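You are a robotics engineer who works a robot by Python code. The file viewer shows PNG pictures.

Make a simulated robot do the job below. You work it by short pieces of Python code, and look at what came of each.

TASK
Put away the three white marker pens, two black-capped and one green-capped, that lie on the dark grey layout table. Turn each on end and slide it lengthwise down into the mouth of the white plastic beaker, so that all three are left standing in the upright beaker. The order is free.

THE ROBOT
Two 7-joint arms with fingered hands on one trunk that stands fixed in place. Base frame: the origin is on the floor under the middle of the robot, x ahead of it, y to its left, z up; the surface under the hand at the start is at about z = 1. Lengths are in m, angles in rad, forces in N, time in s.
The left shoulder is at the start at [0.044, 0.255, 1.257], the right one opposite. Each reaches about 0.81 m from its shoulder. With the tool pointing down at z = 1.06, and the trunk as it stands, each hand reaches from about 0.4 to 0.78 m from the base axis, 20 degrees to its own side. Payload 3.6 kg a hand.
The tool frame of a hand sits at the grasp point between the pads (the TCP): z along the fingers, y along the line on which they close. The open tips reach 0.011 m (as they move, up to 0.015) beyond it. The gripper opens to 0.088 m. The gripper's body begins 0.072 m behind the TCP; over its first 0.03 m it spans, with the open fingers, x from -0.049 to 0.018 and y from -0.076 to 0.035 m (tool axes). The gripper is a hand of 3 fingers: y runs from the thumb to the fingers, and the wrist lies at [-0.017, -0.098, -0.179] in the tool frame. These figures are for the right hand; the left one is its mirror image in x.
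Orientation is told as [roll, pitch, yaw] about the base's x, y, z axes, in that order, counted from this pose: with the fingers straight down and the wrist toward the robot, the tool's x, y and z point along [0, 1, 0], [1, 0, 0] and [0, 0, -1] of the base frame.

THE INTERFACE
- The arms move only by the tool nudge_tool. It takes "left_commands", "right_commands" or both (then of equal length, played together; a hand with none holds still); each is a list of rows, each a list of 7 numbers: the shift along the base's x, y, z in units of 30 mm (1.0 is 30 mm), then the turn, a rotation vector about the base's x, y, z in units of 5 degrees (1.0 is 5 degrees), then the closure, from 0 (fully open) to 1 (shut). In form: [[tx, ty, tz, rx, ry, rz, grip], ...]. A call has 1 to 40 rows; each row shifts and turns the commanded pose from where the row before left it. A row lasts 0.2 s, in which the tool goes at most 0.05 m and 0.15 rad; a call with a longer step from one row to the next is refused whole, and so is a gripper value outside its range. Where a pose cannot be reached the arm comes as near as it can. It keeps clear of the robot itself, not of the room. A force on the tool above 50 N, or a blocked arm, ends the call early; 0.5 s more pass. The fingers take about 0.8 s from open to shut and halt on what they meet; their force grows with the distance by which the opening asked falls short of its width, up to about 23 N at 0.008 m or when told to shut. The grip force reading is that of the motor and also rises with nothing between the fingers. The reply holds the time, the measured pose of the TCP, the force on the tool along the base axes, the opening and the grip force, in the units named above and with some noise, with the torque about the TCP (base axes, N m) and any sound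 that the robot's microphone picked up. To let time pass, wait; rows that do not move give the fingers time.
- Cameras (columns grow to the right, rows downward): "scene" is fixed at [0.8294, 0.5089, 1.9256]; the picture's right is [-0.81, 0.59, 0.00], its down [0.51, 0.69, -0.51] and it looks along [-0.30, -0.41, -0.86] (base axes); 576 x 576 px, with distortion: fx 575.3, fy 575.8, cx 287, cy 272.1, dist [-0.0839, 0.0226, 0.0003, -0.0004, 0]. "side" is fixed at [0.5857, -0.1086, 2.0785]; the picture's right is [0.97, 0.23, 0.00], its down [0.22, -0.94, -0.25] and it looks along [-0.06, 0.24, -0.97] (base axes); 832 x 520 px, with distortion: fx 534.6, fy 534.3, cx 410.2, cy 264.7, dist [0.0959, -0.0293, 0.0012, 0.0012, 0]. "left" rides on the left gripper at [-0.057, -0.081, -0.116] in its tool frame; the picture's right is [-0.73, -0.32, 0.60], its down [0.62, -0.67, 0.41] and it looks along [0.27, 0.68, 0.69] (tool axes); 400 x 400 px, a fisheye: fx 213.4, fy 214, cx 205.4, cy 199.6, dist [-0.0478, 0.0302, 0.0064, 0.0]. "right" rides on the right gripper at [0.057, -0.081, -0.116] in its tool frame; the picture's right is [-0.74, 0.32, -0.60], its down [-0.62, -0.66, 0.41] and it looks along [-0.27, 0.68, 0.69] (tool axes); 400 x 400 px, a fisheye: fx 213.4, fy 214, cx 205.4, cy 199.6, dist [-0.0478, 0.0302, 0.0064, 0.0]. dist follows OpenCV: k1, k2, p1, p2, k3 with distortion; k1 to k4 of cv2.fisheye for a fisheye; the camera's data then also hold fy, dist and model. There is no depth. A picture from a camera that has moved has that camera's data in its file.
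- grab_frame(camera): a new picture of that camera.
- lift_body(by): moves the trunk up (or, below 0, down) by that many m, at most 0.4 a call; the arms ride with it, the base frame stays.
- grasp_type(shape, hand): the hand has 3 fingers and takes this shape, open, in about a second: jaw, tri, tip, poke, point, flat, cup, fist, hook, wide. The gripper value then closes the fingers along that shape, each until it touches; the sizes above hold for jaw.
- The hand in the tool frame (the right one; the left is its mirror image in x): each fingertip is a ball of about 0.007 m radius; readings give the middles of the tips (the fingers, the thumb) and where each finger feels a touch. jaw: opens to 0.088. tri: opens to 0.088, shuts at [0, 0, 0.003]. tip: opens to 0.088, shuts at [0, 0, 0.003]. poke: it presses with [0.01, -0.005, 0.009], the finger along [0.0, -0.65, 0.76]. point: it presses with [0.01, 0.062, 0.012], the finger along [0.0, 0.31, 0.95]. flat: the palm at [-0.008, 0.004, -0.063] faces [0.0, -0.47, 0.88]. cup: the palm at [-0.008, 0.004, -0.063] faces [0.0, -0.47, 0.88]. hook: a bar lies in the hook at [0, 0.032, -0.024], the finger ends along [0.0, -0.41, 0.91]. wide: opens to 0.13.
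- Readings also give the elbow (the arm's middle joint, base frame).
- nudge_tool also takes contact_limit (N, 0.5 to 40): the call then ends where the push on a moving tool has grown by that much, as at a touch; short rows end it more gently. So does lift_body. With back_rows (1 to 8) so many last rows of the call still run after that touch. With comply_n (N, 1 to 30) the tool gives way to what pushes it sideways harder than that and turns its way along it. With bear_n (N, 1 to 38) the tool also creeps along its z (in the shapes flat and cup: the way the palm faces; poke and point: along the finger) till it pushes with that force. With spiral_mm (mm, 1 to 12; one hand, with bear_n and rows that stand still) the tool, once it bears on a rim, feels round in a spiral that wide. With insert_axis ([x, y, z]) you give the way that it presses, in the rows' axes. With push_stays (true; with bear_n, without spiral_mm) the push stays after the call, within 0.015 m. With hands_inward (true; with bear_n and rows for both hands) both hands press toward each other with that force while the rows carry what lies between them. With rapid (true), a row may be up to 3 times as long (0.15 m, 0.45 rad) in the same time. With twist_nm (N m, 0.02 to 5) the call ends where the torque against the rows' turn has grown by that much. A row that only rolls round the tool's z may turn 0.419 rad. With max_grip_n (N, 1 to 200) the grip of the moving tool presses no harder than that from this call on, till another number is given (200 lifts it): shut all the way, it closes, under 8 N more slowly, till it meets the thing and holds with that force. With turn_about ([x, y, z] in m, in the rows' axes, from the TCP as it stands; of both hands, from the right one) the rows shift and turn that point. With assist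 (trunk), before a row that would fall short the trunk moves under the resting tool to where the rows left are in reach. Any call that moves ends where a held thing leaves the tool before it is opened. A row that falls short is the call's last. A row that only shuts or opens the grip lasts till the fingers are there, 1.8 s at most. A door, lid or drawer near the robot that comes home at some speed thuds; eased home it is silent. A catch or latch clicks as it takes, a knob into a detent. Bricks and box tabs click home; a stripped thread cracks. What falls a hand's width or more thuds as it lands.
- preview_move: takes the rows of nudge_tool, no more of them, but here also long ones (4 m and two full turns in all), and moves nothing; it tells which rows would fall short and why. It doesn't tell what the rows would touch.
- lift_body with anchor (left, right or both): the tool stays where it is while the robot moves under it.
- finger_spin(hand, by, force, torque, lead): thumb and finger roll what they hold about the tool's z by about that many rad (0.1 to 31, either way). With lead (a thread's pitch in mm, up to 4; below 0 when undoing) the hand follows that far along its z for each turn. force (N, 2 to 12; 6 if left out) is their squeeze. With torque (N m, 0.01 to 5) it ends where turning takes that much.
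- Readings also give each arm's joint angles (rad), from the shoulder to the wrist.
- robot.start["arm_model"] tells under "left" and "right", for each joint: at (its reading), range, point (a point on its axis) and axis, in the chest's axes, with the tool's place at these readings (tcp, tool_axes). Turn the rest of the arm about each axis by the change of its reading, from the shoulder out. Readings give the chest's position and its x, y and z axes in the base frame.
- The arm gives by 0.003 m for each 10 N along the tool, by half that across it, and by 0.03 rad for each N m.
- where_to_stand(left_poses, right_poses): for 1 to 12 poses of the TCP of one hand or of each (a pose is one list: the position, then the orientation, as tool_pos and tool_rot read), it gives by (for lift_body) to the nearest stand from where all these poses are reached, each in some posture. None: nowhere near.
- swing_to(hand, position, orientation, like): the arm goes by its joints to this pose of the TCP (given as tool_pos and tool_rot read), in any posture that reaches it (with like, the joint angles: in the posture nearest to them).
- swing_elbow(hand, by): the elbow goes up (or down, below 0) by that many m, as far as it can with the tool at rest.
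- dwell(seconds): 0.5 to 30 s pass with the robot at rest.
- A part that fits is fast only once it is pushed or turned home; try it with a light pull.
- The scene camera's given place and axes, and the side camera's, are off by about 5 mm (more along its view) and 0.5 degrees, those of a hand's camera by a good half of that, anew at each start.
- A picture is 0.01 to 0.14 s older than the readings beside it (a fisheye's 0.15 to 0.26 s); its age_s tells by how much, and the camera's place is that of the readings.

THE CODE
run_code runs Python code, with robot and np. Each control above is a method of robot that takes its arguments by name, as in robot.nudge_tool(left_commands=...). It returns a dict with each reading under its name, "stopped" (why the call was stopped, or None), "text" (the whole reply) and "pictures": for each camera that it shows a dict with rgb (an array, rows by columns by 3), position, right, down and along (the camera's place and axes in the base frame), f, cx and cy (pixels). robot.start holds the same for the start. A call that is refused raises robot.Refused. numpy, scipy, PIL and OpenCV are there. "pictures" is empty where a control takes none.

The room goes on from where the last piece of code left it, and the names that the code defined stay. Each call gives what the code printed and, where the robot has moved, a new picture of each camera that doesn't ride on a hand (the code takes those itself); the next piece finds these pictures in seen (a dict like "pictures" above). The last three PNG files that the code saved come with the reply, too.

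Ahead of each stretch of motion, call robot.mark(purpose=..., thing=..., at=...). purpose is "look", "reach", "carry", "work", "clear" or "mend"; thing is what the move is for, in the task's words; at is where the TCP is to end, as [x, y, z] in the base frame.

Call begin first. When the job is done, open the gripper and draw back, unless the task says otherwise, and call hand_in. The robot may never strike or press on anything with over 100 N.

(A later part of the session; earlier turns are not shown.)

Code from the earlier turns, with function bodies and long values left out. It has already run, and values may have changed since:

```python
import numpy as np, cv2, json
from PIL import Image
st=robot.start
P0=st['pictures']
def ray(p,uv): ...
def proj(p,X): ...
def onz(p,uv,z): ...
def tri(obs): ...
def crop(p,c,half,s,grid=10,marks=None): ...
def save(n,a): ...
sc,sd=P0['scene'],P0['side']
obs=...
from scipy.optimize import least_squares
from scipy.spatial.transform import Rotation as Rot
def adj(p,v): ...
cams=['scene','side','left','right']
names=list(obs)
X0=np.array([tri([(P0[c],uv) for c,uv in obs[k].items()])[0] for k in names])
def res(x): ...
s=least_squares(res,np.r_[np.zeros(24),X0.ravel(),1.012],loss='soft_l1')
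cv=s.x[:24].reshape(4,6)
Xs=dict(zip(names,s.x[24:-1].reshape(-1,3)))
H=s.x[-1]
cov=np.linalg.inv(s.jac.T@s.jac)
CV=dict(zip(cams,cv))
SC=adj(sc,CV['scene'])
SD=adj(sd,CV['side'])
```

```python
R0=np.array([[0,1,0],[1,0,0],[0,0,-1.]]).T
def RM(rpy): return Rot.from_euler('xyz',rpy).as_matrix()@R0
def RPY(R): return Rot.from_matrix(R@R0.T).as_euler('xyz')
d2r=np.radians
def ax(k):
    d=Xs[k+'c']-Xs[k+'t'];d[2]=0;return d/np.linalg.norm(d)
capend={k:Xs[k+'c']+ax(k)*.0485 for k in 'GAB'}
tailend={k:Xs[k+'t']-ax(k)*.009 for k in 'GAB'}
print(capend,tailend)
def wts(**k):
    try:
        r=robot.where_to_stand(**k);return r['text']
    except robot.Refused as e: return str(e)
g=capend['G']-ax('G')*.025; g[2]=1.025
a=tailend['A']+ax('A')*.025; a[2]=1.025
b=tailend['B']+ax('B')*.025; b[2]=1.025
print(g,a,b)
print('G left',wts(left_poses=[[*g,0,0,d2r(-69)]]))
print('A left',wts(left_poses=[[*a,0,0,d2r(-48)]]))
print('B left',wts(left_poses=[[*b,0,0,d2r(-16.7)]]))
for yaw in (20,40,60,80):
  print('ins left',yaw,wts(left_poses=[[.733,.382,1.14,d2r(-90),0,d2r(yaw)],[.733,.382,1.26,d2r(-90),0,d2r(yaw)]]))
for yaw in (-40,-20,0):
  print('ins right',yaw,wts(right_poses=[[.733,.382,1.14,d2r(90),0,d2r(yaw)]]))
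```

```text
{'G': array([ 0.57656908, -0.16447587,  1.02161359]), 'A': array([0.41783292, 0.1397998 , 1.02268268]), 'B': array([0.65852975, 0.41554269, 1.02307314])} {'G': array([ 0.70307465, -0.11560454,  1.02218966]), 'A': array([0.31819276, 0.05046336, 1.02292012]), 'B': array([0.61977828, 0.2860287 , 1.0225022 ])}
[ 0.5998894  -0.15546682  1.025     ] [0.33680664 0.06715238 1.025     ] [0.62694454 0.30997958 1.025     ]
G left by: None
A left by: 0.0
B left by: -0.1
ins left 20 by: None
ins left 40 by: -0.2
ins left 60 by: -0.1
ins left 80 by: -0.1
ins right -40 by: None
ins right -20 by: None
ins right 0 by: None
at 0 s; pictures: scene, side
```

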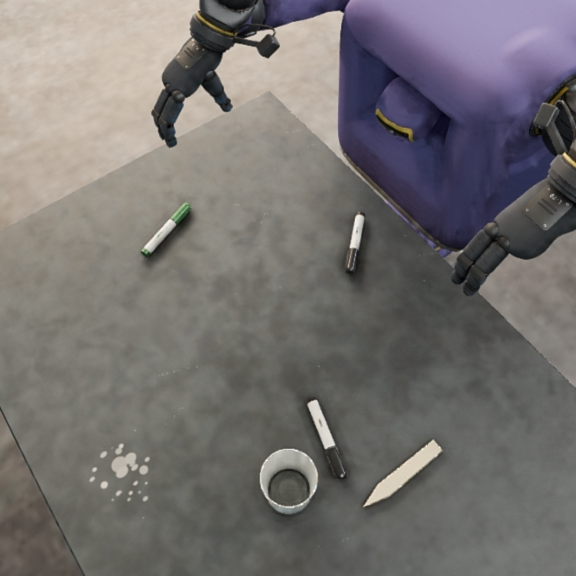

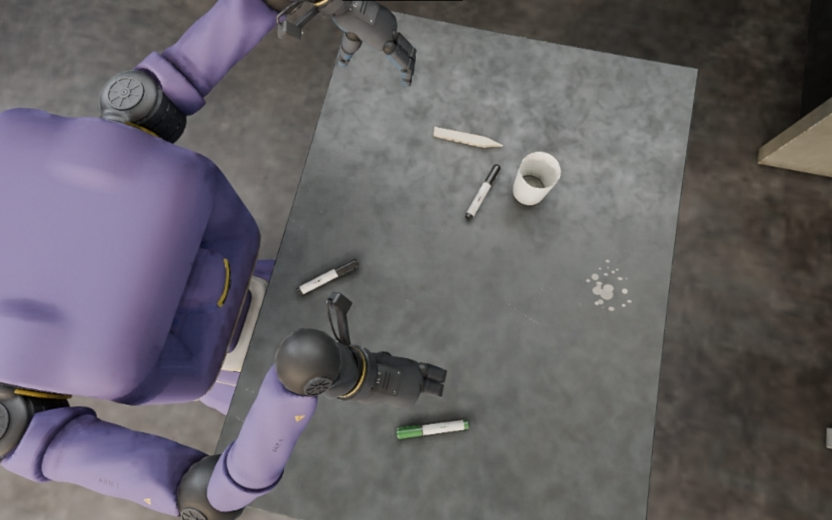

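```python
AM=st['arm_model']
def fk(hand,q,rd=None,full=False):
    rd=rd or cur
    m=AM[hand];R=np.eye(3);t=np.zeros(3);pts=[]
    for i in range(7):
        a=np.array(m['axis'][i]);a=a/np.linalg.norm(a);p=np.array(m['point'][i])
        pts.append(R@p+t)
        Ri=Rot.from_rotvec(a*(q[i]-m['at'][i])).as_matrix()
        t=R@(p-Ri@p)+t;R=R@Ri
    C=np.array(rd['chest axes']).T;c=np.array(rd['chest position'])
    P=C@(R@np.array(m['tcp'])+t)+c;Rt=C@R@np.array(m['tool_axes']).T
    if full:return P,Rt,np.array([C@p+c for p in pts])
    return P,Rt
cur=st
for h in('left','right'):print(fk(h,st[h+'_joint angles'],full=True))
def ik(hand,P,R,q0,rd=None,w=.003):
    rg=np.array(AM[hand]['range']);q0=np.clip(q0,rg[:,0]+1e-3,rg[:,1]-1e-3)
    def f(q):
        p,r=fk(hand,q,rd);return np.r_[p-P,.2*Rot.from_matrix(r@R.T).as_rotvec(),w*(q-q0)]
    s=least_squares(f,q0,bounds=(rg[:,0],rg[:,1]));e=f(s.x)
    return s.x,np.linalg.norm(e[:3]),np.linalg.norm(e[3:6])/.2
def pose(h,rd=None):
    rd=rd or cur
    return np.array(rd[h+'_tool_pos']),RM(rd[h+'_tool_rot'])
def row(P0_,R0_,P1,R1,g):
    return [*((P1-P0_)/.03),*(Rot.from_matrix(R1@R0_.T).as_rotvec()/d2r(5)),g]
def pv(h,poses):
    P,R=pose(h);rows=[]
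    for p,r in poses:
        rows.append([float(v) for v in row(P,R,np.array(p),r,0)]);P,R=np.array(p),r
    try: return robot.preview_move(**{h+'_commands':rows})['text']
    except robot.Refused as e:return 'refused '+str(e)
q=np.array(st['left_joint angles'])
for n,P,R in [('B',b,RM([0,0,d2r(-16.7)])),('A',a,RM([0,0,d2r(-48)])),('G',g,RM([0,0,d2r(-69)]))]+[(f'ins{y}',np.array([.733,.382,1.14]),RM([d2r(-90),0,d2r(y)])) for y in(40,60,80,100)]:
    r=ik('left',P,R,q);print(n,r[0].round(2),r[1:],fk('left',r[0],full=True)[2][[1,3,5]].round(3).tolist())
    print(pv('left',[(P+[0,0,.1],R),(P,R)]))
```

```text
(array([0.41892911, 0.36639888, 1.35094916]), array([[ 1.66419472e-03,  9.99989217e-01,  8.03295650e-04],
       [ 9.99998808e-01, -1.72831824e-03,  2.66106252e-03],
       [ 2.72577064e-03,  8.00714442e-04, -9.99990020e-01]]), array([[0.04496153, 0.1851961 , 1.25765192],
       [0.04497508, 0.2532961 , 1.25758382],
       [0.09063699, 0.33483774, 1.26232481],
       [0.21105066, 0.51596889, 1.29747951],
       [0.25805348, 0.4883296 , 1.37730559],
       [0.32093319, 0.38283316, 1.52986586],
       [0.35411445, 0.38291722, 1.48599707]]))
(array([ 0.56367239, -0.07454555,  1.308     ]), array([[-0.00130388,  0.99999892,  0.00186808],
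       [ 0.9999996 ,  0.00133111,  0.0013151 ],
       [ 0.00127581,  0.001869  , -0.9999997 ]]), array([[ 0.04486039, -0.1879043 ,  1.2576259 ],
       [ 0.04484012, -0.2560044 ,  1.25759423],
       [ 0.13746957, -0.26850438,  1.26222298],
       [ 0.35552962, -0.27666251,  1.29313197],
       [ 0.40957191, -0.223277  ,  1.35294107],
       [ 0.46555666, -0.09166365,  1.4867535 ],
       [ 0.49873545, -0.09162893,  1.44287035]]))
B [ 1.17  0.76 -0.96  1.34  1.08 -1.11  0.17] (np.float64(5.497805803479324e-05), np.float64(0.0002065927245612854)) [[0.045, 0.253, 1.258], [0.268, 0.452, 1.164], [0.538, 0.354, 1.204]]
every row is in reach
left fingertips at the last pose, as now bent (base frame): [[0.672, 0.285, 1.022], [0.677, 0.304, 1.022], [0.577, 0.324, 1.024]]
A [ 1.03  0.67 -1.18  2.43  0.81 -1.42  0.72] (np.float64(5.021481042058548e-05), np.float64(0.0003719649902291394)) [[0.045, 0.253, 1.258], [0.265, 0.427, 1.118], [0.284, 0.151, 1.204]]
every row is in reach
left fingertips at the last pose, as now bent (base frame): [[0.362, 0.022, 1.022], [0.377, 0.035, 1.022], [0.301, 0.104, 1.024]]
G [ 1.49 -0.4  -1.29  0.27  1.59 -0.94 -0.67] (np.float64(0.010529540198449351), np.float64(0.04772163690426715)) [[0.045, 0.253, 1.258], [0.319, 0.106, 1.225], [0.563, -0.049, 1.202]]
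left hand would fall short: row 1, 2 (row 1: the arm would meet the other arm; short by 0.03 m and 0.052 rad; the last pose is in reach with the trunk moved by -0.35 m; with assist the robot looks for a place from which the rows are in reach)
left fingertips at the last pose, as now bent (base frame): [[0.608, -0.208, 1.022], [0.626, -0.2, 1.022], [0.58, -0.109, 1.024]]
ins40 [ 1.3   0.85 -1.44  1.01  1.13  0.22  1.89] (np.float64(0.00037351160148403216), np.float64(0.0032892105263451887)) [[0.045, 0.253, 1.258], [0.261, 0.47, 1.188], [0.542, 0.455, 1.123]]
every row is in reach
left fingertips at the last pose, as now bent (base frame): [[0.773, 0.412, 1.15], [0.773, 0.412, 1.13], [0.693, 0.348, 1.14]]
ins60 [ 0.78  0.08  0.34  1.26  0.44 -0.46  1.01] (np.float64(5.8557460558827026e-05), np.float64(0.001025141242118497)) [[0.045, 0.253, 1.258], [0.269, 0.289, 1.042], [0.529, 0.387, 1.123]]
every row is in reach
left fingertips at the last pose, as now bent (base frame): [[0.76, 0.424, 1.15], [0.76, 0.424, 1.13], [0.707, 0.336, 1.14]]
ins80 [ 0.92  0.57 -0.72  1.28 -0.54 -0.88  2.93] (np.float64(0.00016284542661765063), np.float64(0.0018547975919213549)) [[0.045, 0.253, 1.258], [0.266, 0.406, 1.095], [0.54, 0.317, 1.124]]
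every row is in reach
left fingertips at the last pose, as now bent (base frame): [[0.744, 0.431, 1.15], [0.744, 0.431, 1.13], [0.724, 0.331, 1.14]]
ins100 [ 1.03  0.38 -0.79  1.08 -0.69 -1.24  3.  ] (np.float64(0.0002443525889249143), np.float64(0.002273130510336916)) [[0.045, 0.253, 1.258], [0.301, 0.351, 1.106], [0.573, 0.255, 1.124]]
every row is in reach
left fingertips at the last pose, as now bent (base frame): [[0.726, 0.432, 1.15], [0.726, 0.432, 1.13], [0.742, 0.331, 1.14]]
at 0 s; pictures: scene, side
```

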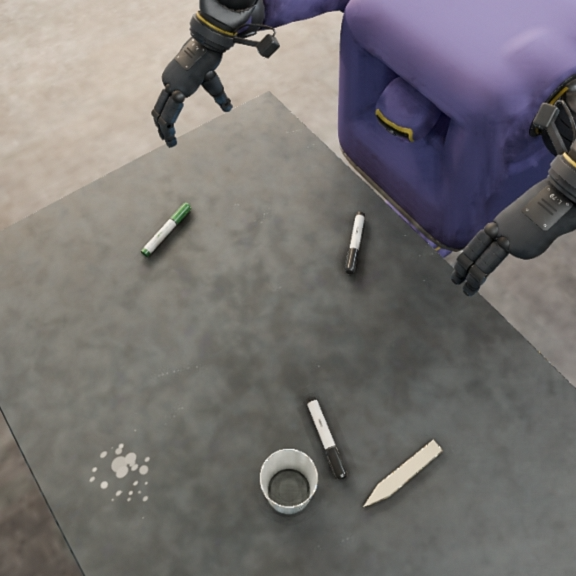

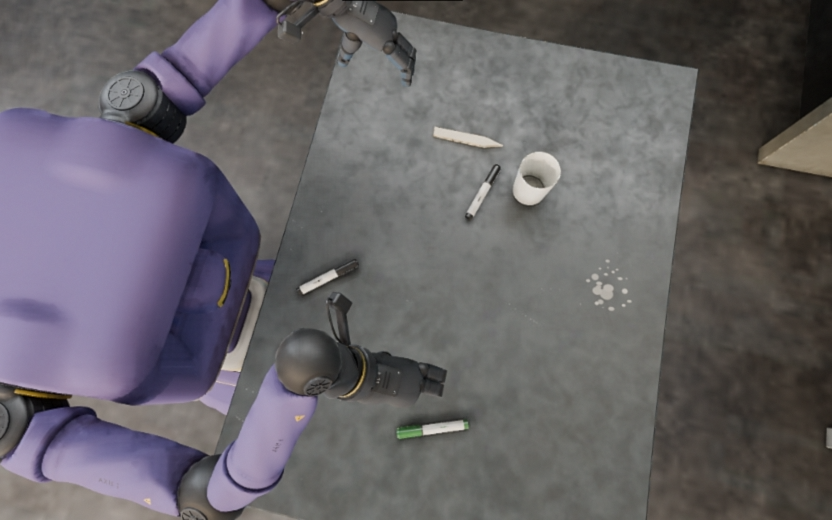

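```python
def pv2(L,Rr):
    rows={}
    for h,poses in(('left',L),('right',Rr)):
        P,R=pose(h);rr=[]
        for p,r in poses:
            rr.append([float(v) for v in row(P,R,np.array(p),r,0)]);P,R=np.array(p),r
        rows[h+'_commands']=rr
    try: return robot.preview_move(**rows)['text']
    except robot.Refused as e:return 'refused '+str(e)
away=(np.array([.45,-.42,1.3]),RM([0,0,0]))
for lx,ly in[(0,0),(10,0),(0,10),(10,10),(15,15),(20,10),(5,15),(0,25)]:
    R=RM([0,0,d2r(-69)])@Rot.from_euler('xy',[d2r(-lx),d2r(ly)]).as_matrix()
    w=g+R@np.array([.017,-.098,-.179])
    print(lx,ly,w.round(3),np.linalg.norm(w-[.045,.253,1.258]).round(3))
    print(pv2([pose('left'),(g+[-.02,.04,.06],R),(g,R)],[away]*3).split('\n')[0])
for dg in(.025,.04,.067):
  gg=capend['G']-ax('G')*dg;gg[2]=1.025
  for y in(-69,111):
    R=RM([0,0,d2r(y)]);r=ik('right',gg,R,np.array(st['right_joint angles']))
    print(dg,y,r[0].round(2),np.round(r[1:],4),pv('right',[(gg+[0,0,.08],R),(gg,R)]).split('\n')[0])
```

```text
0 0 [ 0.581 -0.058  1.204] 0.622
left hand would fall short: row 3 (row 3: joint 2 at its end (1 is at the shoulder); short by 0.031 m and 0.0 rad; the last pose is in reach with the trunk moved by -0.35 m; with assist the robot looks for a place from which the rows are in reach)
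10 0 [ 0.57  -0.03   1.184] 0.601
every row is in reach
0 10 [ 0.551 -0.069  1.204] 0.603
every row is in reach
10 10 [ 0.544 -0.04   1.185] 0.583
every row is in reach
15 15 [ 0.529 -0.032  1.172] 0.568
every row is in reach
20 10 [ 0.539 -0.015  1.161] 0.57
every row is in reach
5 15 [ 0.534 -0.06   1.193] 0.584
every row is in reach
0 25 [ 0.509 -0.086  1.194] 0.578
every row is in reach
0.025 -69 [ 1.3   0.13 -1.15  1.12  0.48 -2.01  1.88] [0.0001 0.0004] every row is in reach
0.025 111 [ 1.45  0.04 -0.55  0.24  1.17 -1.74 -1.78] [0.0028 0.0142] right hand would fall short: row 2 (row 2: the arm is stretched; short by 0.02 m and 0.0 rad; the last pose is in reach with the trunk moved by -0.05 m; with assist the robot looks for a place from which the rows are in reach)
0.04 -69 [ 1.27  0.05 -1.02  1.    0.32 -1.98  1.78] [0.     0.0003] every row is in reach
0.04 111 [ 1.46  0.02 -0.55  0.21  1.16 -1.7  -1.8 ] [0.0097 0.0491] right hand would fall short: row 1, 2 (row 1: the arm is stretched; short by 0.016 m and 0.14 rad; the last pose is in reach with the trunk moved by -0.1 m; with assist the robot looks for a place from which the rows are in reach)
0.067 -69 [ 1.36 -0.05 -1.06  0.72  0.35 -1.84  1.74] [0.0001 0.0003] every row is in reach
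0.067 111 [ 1.47  0.   -0.55  0.2   1.16 -1.63 -1.8 ] [0.0221 0.1129] right hand would fall short: row 1, 2 (row 1: the arm is stretched; short by 0.04 m and 0.332 rad; the last pose is in reach with the trunk moved by -0.2 m; with assist the robot looks for a place from which the rows are in reach)
at 0 s; pictures: scene, side
```

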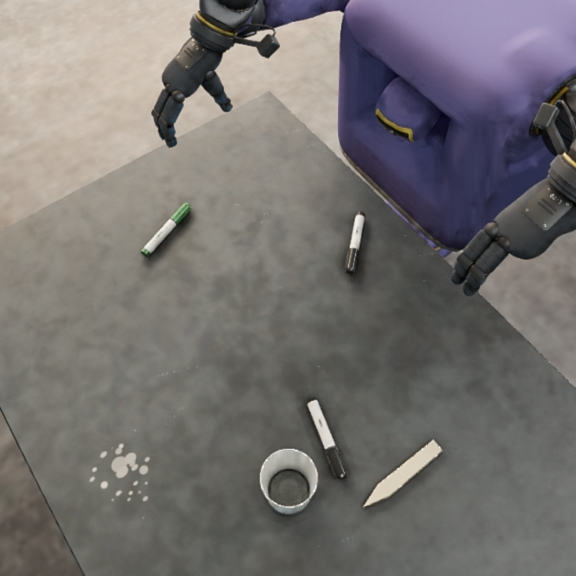

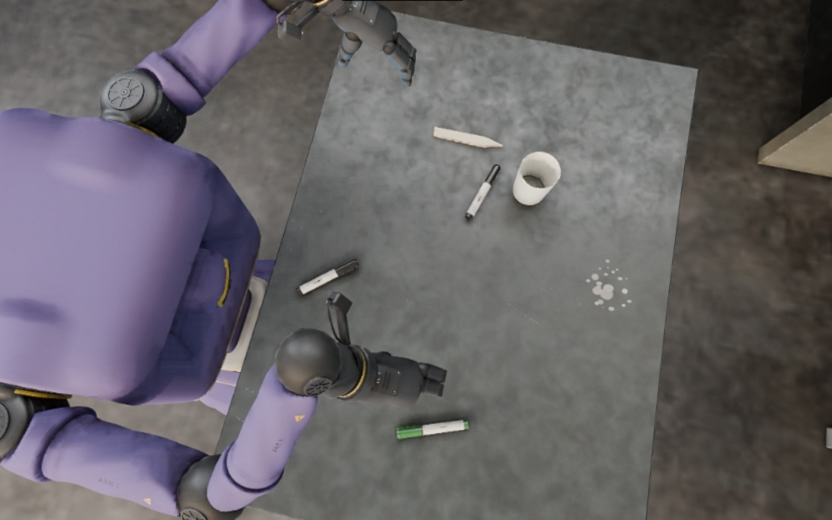

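```python
from scipy.interpolate import PchipInterpolator
from scipy.spatial.transform import Slerp
grip={'left':0.,'right':0.}
def dense(h,wps,v,w):
    P,R=pose(h);Ps=[P]+[np.array(x[0],float) for x in wps];Rs=[R]+[x[1] for x in wps];G=[grip[h]]+[x[2] for x in wps]
    T=[0]
    for i in range(1,len(Ps)):
        T.append(T[-1]+max(np.linalg.norm(Ps[i]-Ps[i-1])/v,Rot.from_matrix(Rs[i]@Rs[i-1].T).magnitude()/w,.3))
    return np.array(T),PchipInterpolator(T,np.array(Ps)),Slerp(T,Rot.from_matrix(np.array(Rs))),G
def plan(h,wps,v=.04,w=.125,n=None):
    T,fp,fr,G=dense(h,wps,v,w)
    N=n or int(np.ceil(T[-1]+2))
    while True:
        vel=np.minimum(1,np.minimum(np.arange(N)+1,N-np.arange(N))/2.6)
        t=np.clip(np.r_[0,np.cumsum(vel)]/vel.sum()*T[-1],0,T[-1])
        P=fp(t);R=fr(t).as_matrix();g_=np.interp(t,T,G)
        rows=[[float(x) for x in row(P[i],R[i],P[i+1],R[i+1],g_[i+1])] for i in range(N)]
        A=np.array(rows)
        if np.linalg.norm(A[:,:3],axis=1).max()*.03<.049 and np.linalg.norm(A[:,3:6],axis=1).max()*d2r(5)<.147:break
        N+=1
    return rows,P,R
def show(r,h='left'):
    print('stopped',r['stopped'],'t',r['clock'])
    for k in('tool_pos','tool_rot','contact_force','moment','width','grip_force','fingertips','joint angles','elbow'):print(' ',k,r[h+'_'+k])
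    extra=[l for l in r['text'].split('\n') if not l.startswith(('left_','right_','clock','chest a','trunk')) or 'touch' in l]
    print(' ',extra)
def go(rows,h='left',other=None,**k):
    global cur
    a_={h+'_commands':rows}
    if other is not None:
        o='right' if h=='left' else 'left';a_[o+'_commands']=other;grip[o]=other[-1][6]
    cur=robot.nudge_tool(**a_,**k);grip[h]=rows[-1][6];show(cur,h);return cur
def grab(c):
    r=robot.grab_frame(camera=c);return r['pictures'][c]
RB=RM([0,0,d2r(-16.7)])
bg=tailend['B']+ax('B')*.024
pre=np.array([bg[0],bg[1],1.085])
rows,P,R=plan('left',[(pre+[-.03,.008,.07],RM([0,0,d2r(-14)]),.4),(pre,RB,.48)])
print(len(rows),robot.preview_move(left_commands=rows)['text'])
robot.mark(purpose='reach',thing='black-capped marker pen beside the beaker',at=[float(bg[0]),float(bg[1]),1.026])
go(rows)
L1=grab('left');rd1=cur
m=proj(adj(L1,CV['left']),[tailend['B'],Xs['Bt'],Xs['Bc'],capend['B'],Xs['rim'],Xs['stip']])
save('a.png',crop(L1,(200,200),200,3,20,m))
```

```text
11 every row is in reach
left fingertips at the last pose, as now bent (base frame): [[0.672, 0.284, 1.083], [0.677, 0.303, 1.083], [0.577, 0.323, 1.084]]
stopped None t 3.3
  tool_pos [0.6249, 0.306, 1.0879]
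  tool_rot [0.002, 0.0, -0.291]
  contact_force [-0.6, -0.6, 0.0]
  moment [0.03, 0.0, -0.01]
  width 0.0453
  grip_force 0.0
  fingertips [[-0.01, 0.0305, 0.0035], [0.0091, 0.0295, 0.0033], [0.0007, -0.0309, 0.0032]]
  joint angles [1.342, 0.805, -1.051, 1.403, 1.166, -1.199, 0.229]
  elbow [0.2738, 0.4633, 1.2024]
  ["left joints allow a turn about the tool's z of: [1.047, -2.094]", 'chest position: [0.0305, 0.001, 1.2573]']
at 3 s; pictures: scene, side, a.png
```

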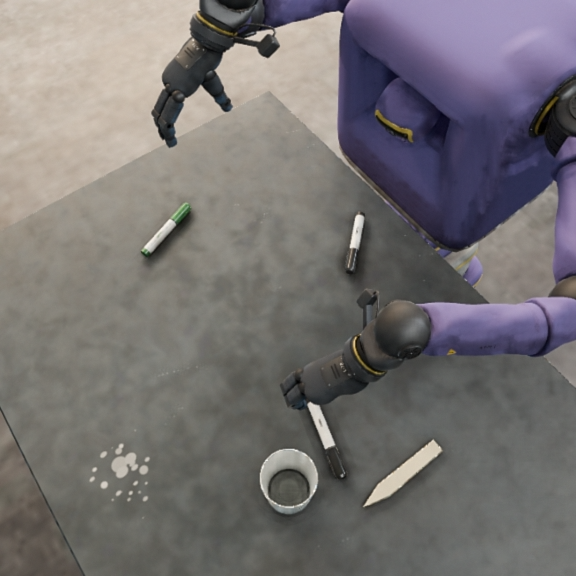

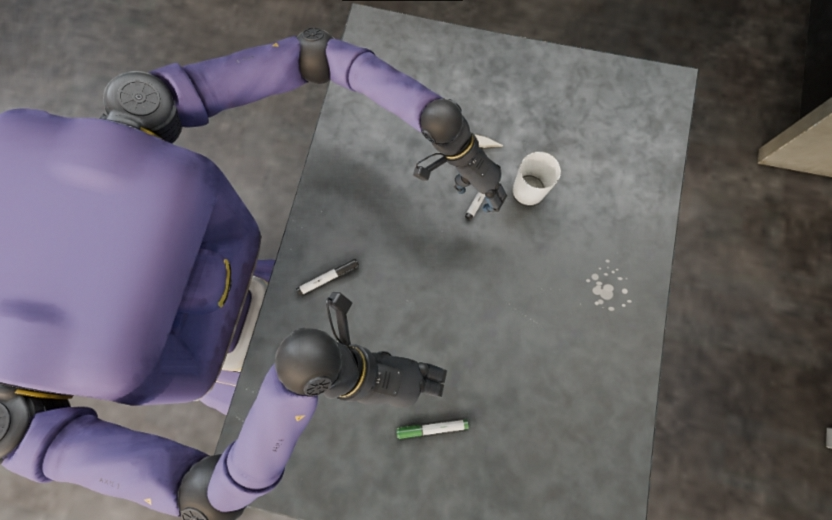

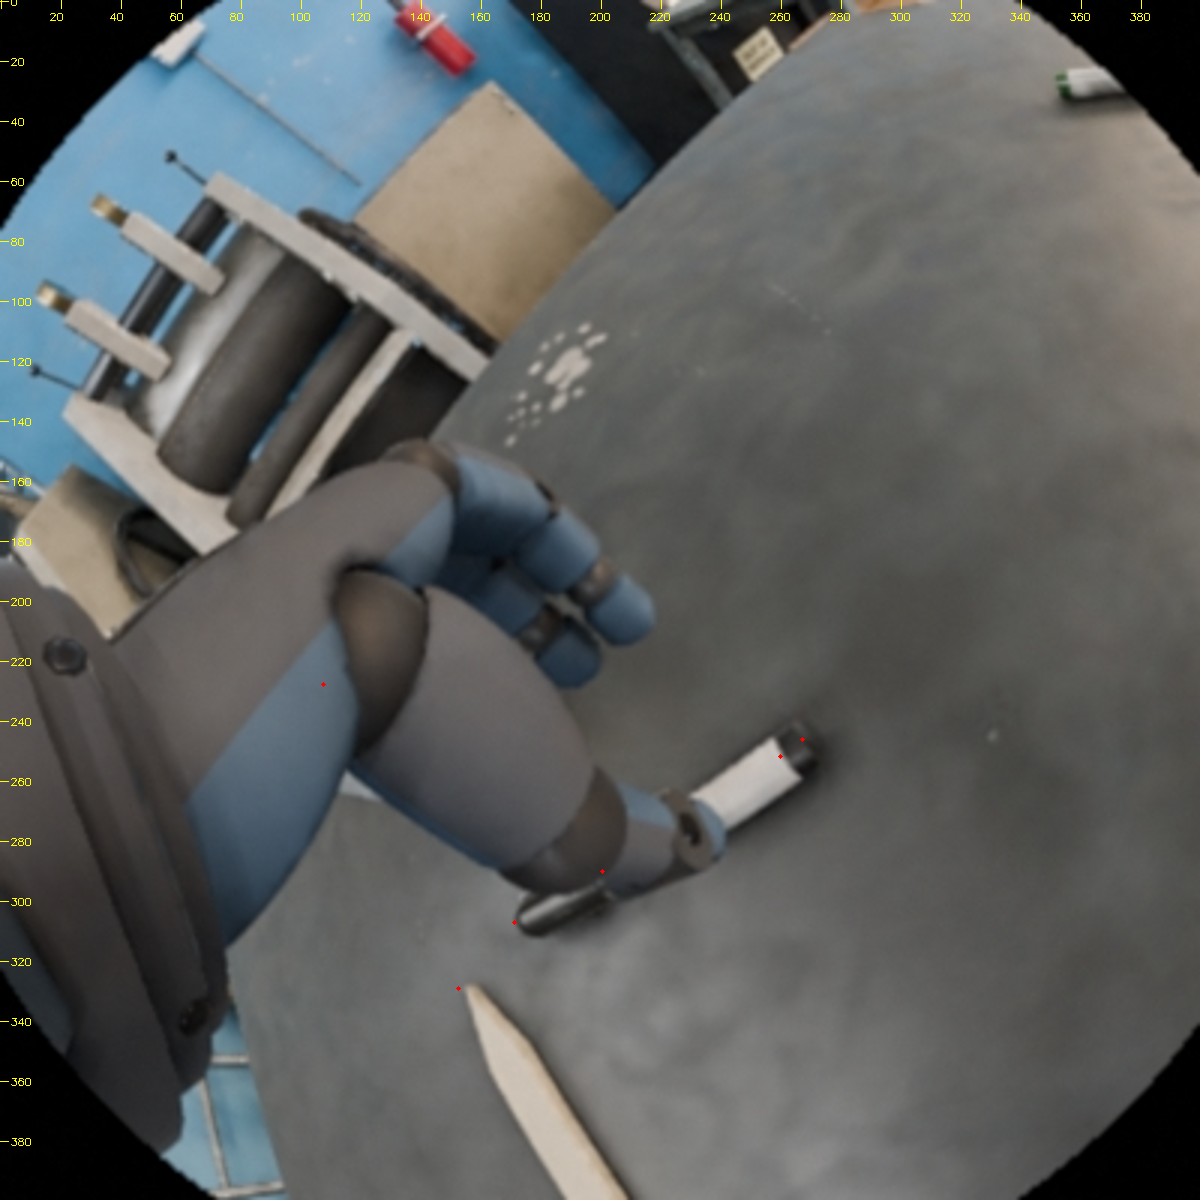

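```python
for i in range(3):
    r=robot.grab_frame(camera='left');print(r.get('left_tool_pos'),r.get('left_tool_rot'),r['pictures']['left']['position'],r.get('clock'))
print(r['text'],pre)
L1=r['pictures']['left']
Pt,Rt=pose('left',rd1)
tips=[Pt+Rt@np.array(t) for t in rd1['left_fingertips']]
Q=adj(L1,CV['left'])
m=proj(Q,[tailend['B'],Xs['Bt'],Xs['Bc'],capend['B']]+tips+[Xs[k] for k in('s1','s2','s3','s4','s5','s6')])
save('a.png',np.hstack([crop(L1,(225,255),65,6,10,m),np.vstack([crop(L1,(185,128),30,6,10,m),np.zeros((420,360,3),np.uint8)])]))
```

```text
None None [0.5312 0.2733 1.2053] None
None None [0.5312 0.2733 1.2053] None
None None [0.5312 0.2733 1.2053] None
taken [0.62665789 0.30902154 1.085     ]
at 3 s; pictures: a.png
```

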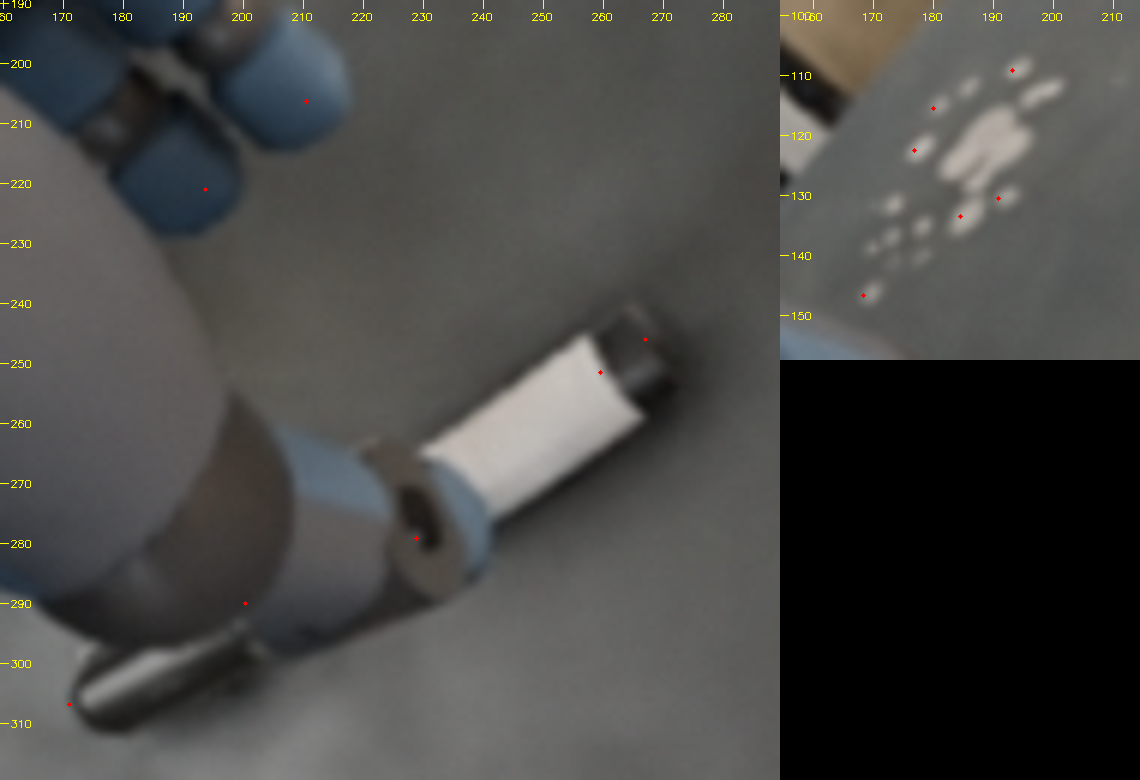

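```python
bg=tailend['B']+ax('B')*.0235+np.array([-.001,-.0005,0])
rows,P,R=plan('left',[([bg[0],bg[1],1.041],RB,.52)],v=.025)
go(rows)
P,R=pose('left')
tgt=np.array([bg[0],bg[1],1.015]);n=7
d=(tgt-P)/n
rows=[[float(x) for x in [*(d*[1,1,1]/.03),0,0,0,.52]] for i in range(n)]
go(rows,contact_limit=2.5)
L2=grab('left')
save('a.png',crop(L2,(200,230),100,5,20))
```

```text
stopped None t 4.6
  tool_pos [0.6248, 0.31, 1.0389]
  tool_rot [0.002, 0.0, -0.291]
  contact_force [-0.3, -0.4, 0.5]
  moment [0.03, -0.03, 0.0]
  width 0.0416
  grip_force 0.1
  fingertips [[-0.0098, 0.0285, 0.004], [0.0097, 0.0282, 0.0038], [0.0, -0.0298, 0.0026]]
  joint angles [1.25, 0.806, -1.059, 1.388, 1.131, -1.103, 0.216]
  elbow [0.2649, 0.4617, 1.1806]
  ["left joints allow a turn about the tool's z of: [1.047, -2.094]", 'chest position: [0.0305, 0.001, 1.2573]']
stopped None t 6.4
  tool_pos [0.6265, 0.308, 1.0145]
  tool_rot [0.002, 0.0, -0.291]
  contact_force [0.2, 0.4, -0.6]
  moment [0.02, -0.04, -0.01]
  width 0.0416
  grip_force 0.0
  fingertips [[-0.0098, 0.0285, 0.004], [0.0097, 0.0282, 0.0038], [0.0, -0.0298, 0.0026]]
  joint angles [1.21, 0.796, -1.066, 1.375, 1.107, -1.058, 0.22]
  elbow [0.2637, 0.4623, 1.1739]
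  ["left joints allow a turn about the tool's z of: [1.047, -2.094]", 'chest position: [0.0305, 0.001, 1.2572]']
at 6 s; pictures: scene, side, a.png
```

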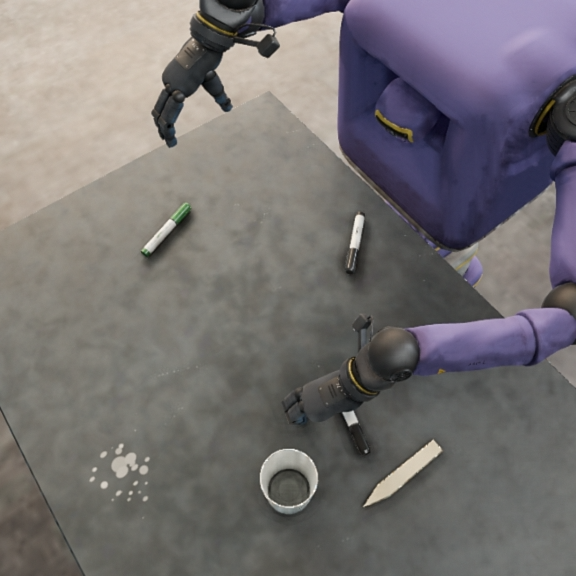

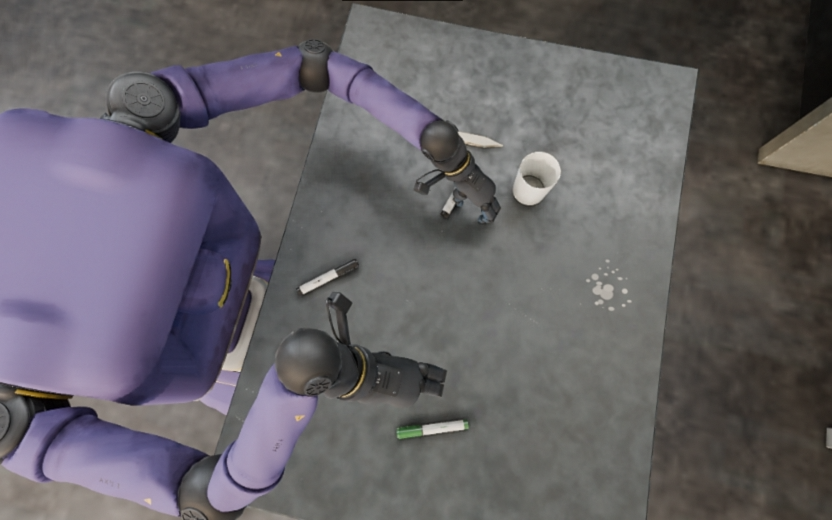

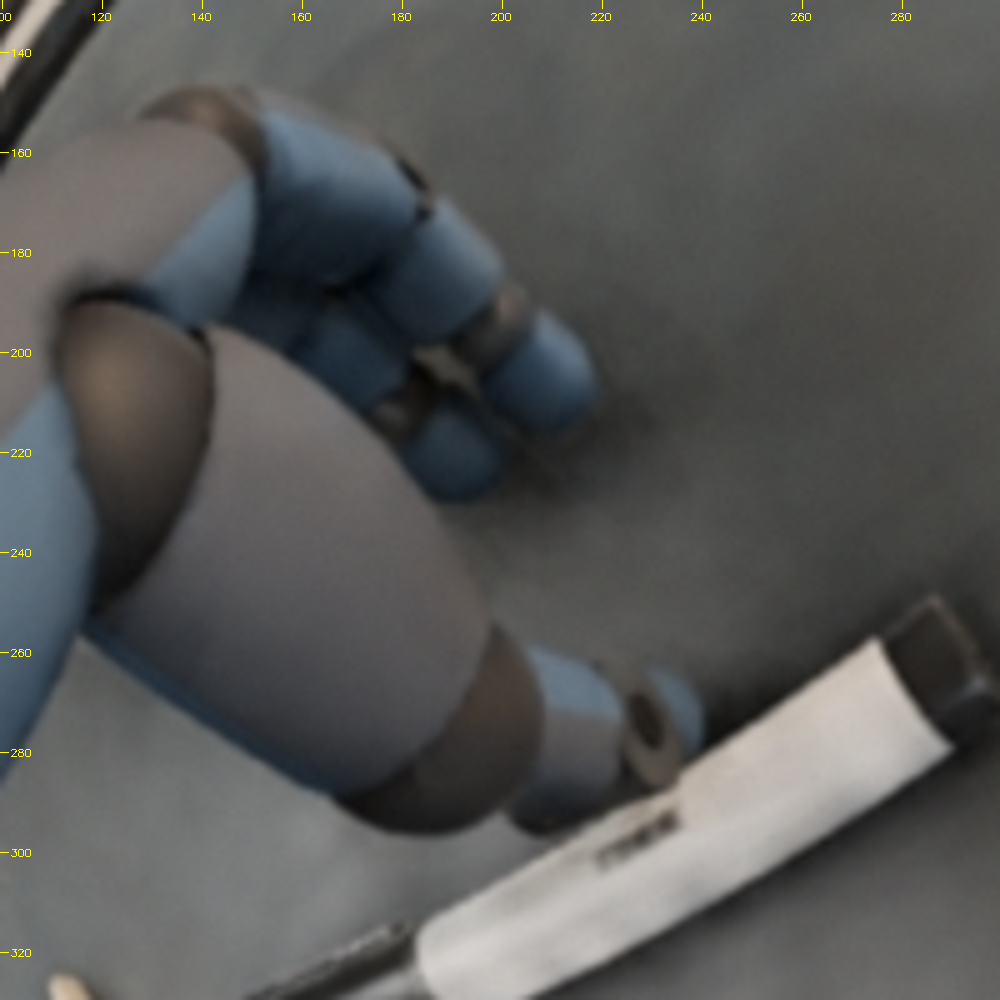

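```python
rd2=cur
for r_ in(st,rd1,rd2):
    print(fk('left',r_['left_joint angles'],r_)[0].round(4),r_['left_tool_pos'])
for p in(P0['left'],L1,L2):print(p['position'],p['age_s'])
print(rd2['text'])
S2=grab('scene');D2=grab('side');L2b=grab('left');R2=grab('right')
Pt,Rt=pose('left',rd2)
tips=[Pt+Rt@np.array(t) for t in rd2['left_fingertips']]
save('a.png',crop(L2b,(200,200),200,3,20,proj(adj(L2b,CV['left']),[Xs[k] for k in('s1','s2','s3','s4','s5','s6','stip','Gt')])))
save('b.png',np.hstack([crop(S2,(330,410),60,6,10,proj(SC,tips)),crop(D2,(470,195),60,6,10,proj(SD,tips))]))
save('c.png',crop(R2,(200,200),200,3,20,proj(R2,tips)))
```

```text
[0.4189 0.3664 1.3509] [0.4224, 0.3684, 1.3501]
[0.623  0.3059 1.0912] [0.6249, 0.306, 1.0879]
[0.6244 0.3068 1.0198] [0.6265, 0.308, 1.0145]
[0.3415 0.3115 1.4655] 0.174
[0.5312 0.2733 1.2053] 0.201
[0.5318 0.2751 1.132 ] 0.178
clock: 6.4
left_tool_pos: [0.6265, 0.308, 1.0145]
left_tool_rot: [0.002, 0.0, -0.291]
left_contact_force: [0.2, 0.4, -0.6]
left_moment: [0.02, -0.04, -0.01]
left_width: 0.0416
left_grip_force: 0.0
left_shape: jaw
left_fingertips: [[-0.0098, 0.0285, 0.004], [0.0097, 0.0282, 0.0038], [0.0, -0.0298, 0.0026]]
left_joint angles: [1.21, 0.796, -1.066, 1.375, 1.107, -1.058, 0.22]
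left_elbow: [0.2637, 0.4623, 1.1739]
right_tool_pos: [0.5673, -0.0722, 1.3067]
right_tool_rot: [0.0, 0.001, -0.001]
right_contact_force: [0.0, 0.5, 0.1]
right_moment: [-0.01, 0.01, 0.01]
right_width: 0.0877
right_grip_force: 0.0
right_shape: jaw
right_fingertips: [[0.0099, 0.0505, 0.0033], [-0.01, 0.0509, 0.0035], [-0.0004, -0.0514, 0.0009]]
right_joint angles: [1.689, 0.134, -0.817, 1.34, 0.785, -1.955, 0.81]
right_elbow: [0.356, -0.2756, 1.292]
left joints allow a turn about the tool's z of: [1.047, -2.094]
trunk travel left (down, up): [-0.4, 0.357]
chest position: [0.0305, 0.001, 1.2572]
chest axes: [[0.9977, -0.0001, -0.0673], [0.0, 1.0, -0.0008], [0.0673, 0.0008, 0.9977]]
at 6 s; pictures: a.png, b.png, c.png
```

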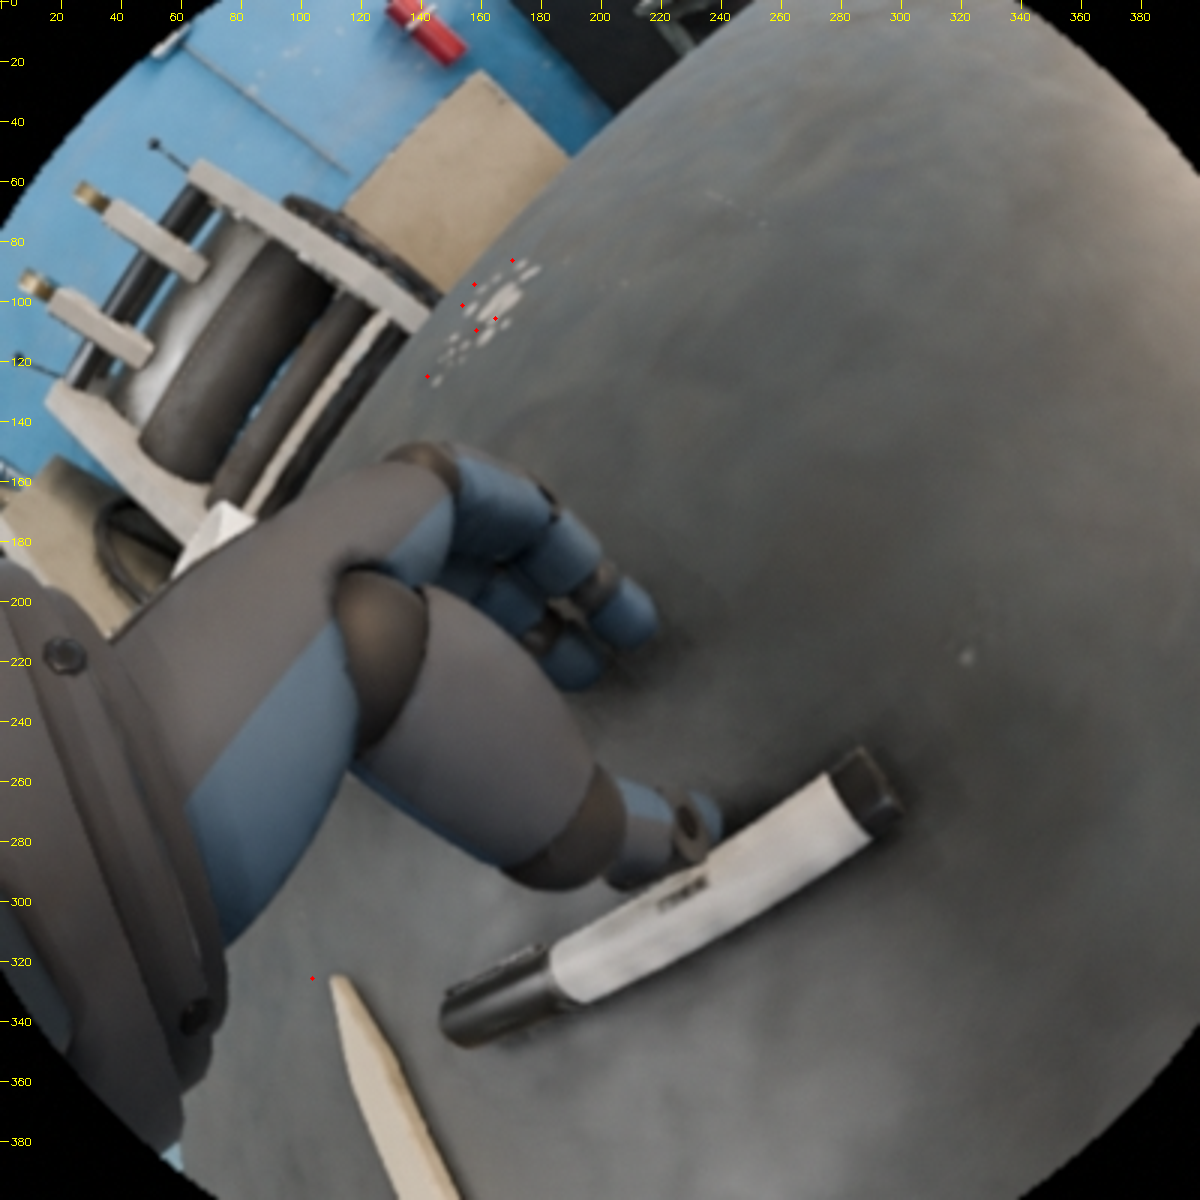

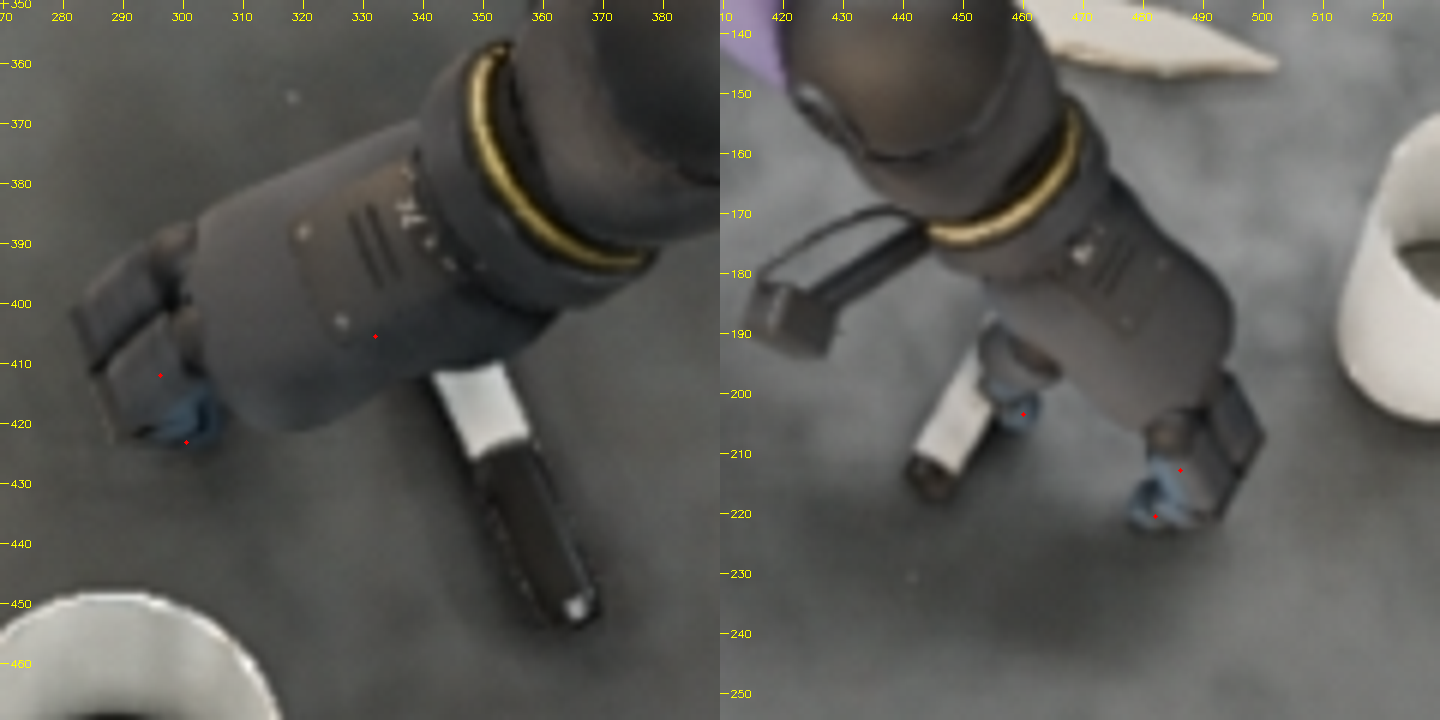

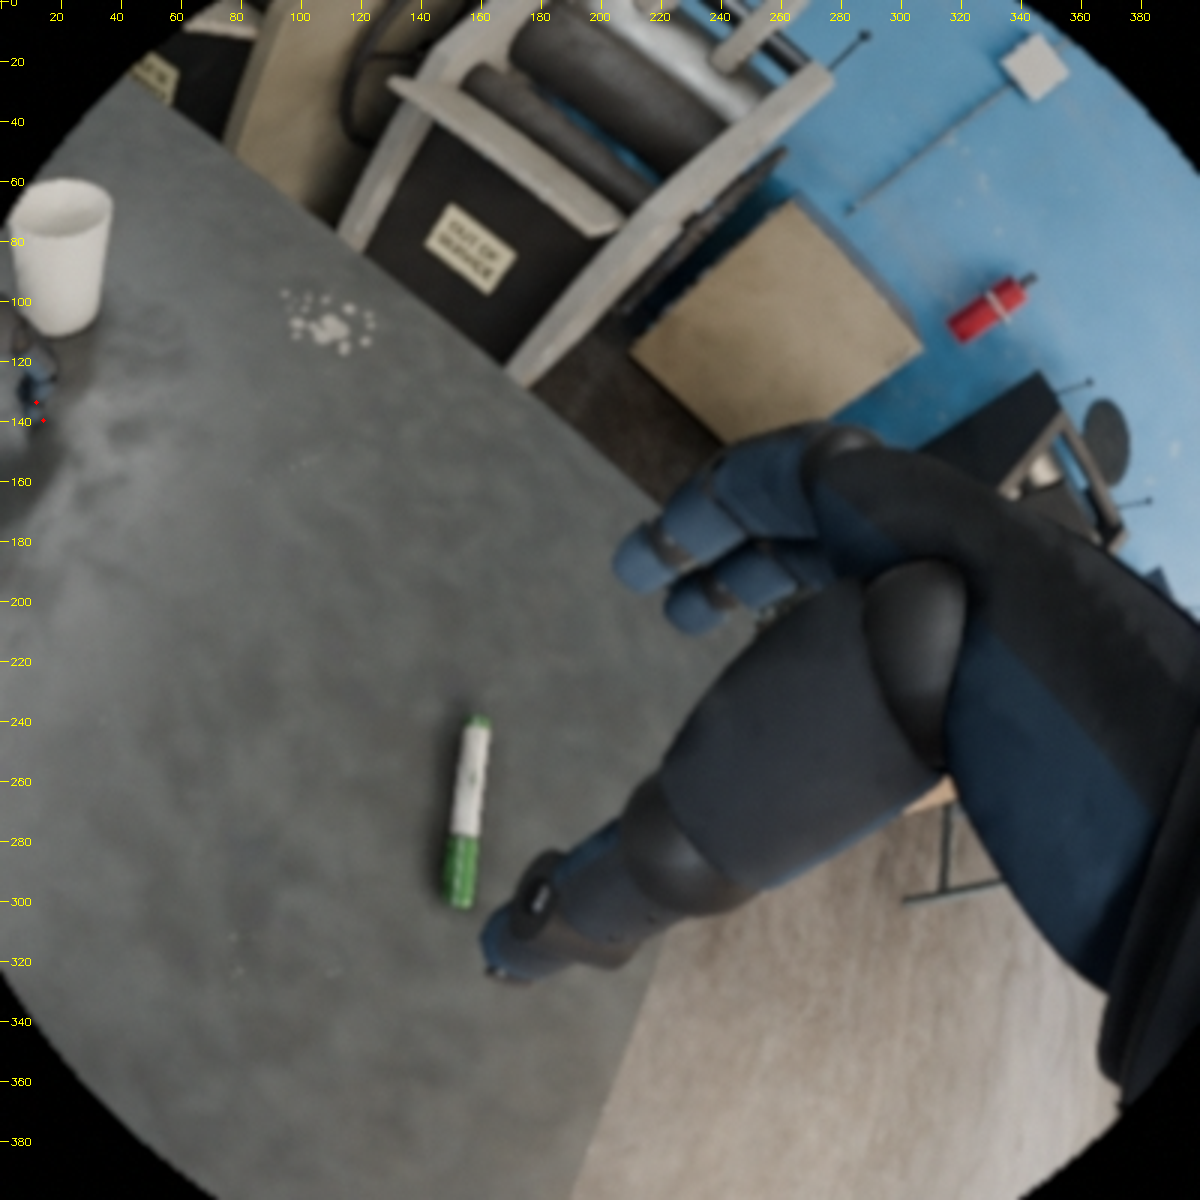

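```python
save('a.png',np.vstack([np.hstack([crop(L1,(185,128),25,12,5),crop(L2b,(163,106),25,12,5)]),np.hstack([crop(L1,(160,330),25,12,5),crop(L2b,(115,330),25,12,5)])]))
save('b.png',np.vstack([np.hstack([crop(L1,(331,243),25,12,5),crop(L2b,(322,218),25,12,5)]),np.hstack([crop(S2,(318,366),25,12,5),crop(D2,(442,225),25,12,5)])]))
save('c.png',crop(L2b,(225,295),90,7,10))
```

```text
at 6 s; pictures: a.png, b.png, c.png
```

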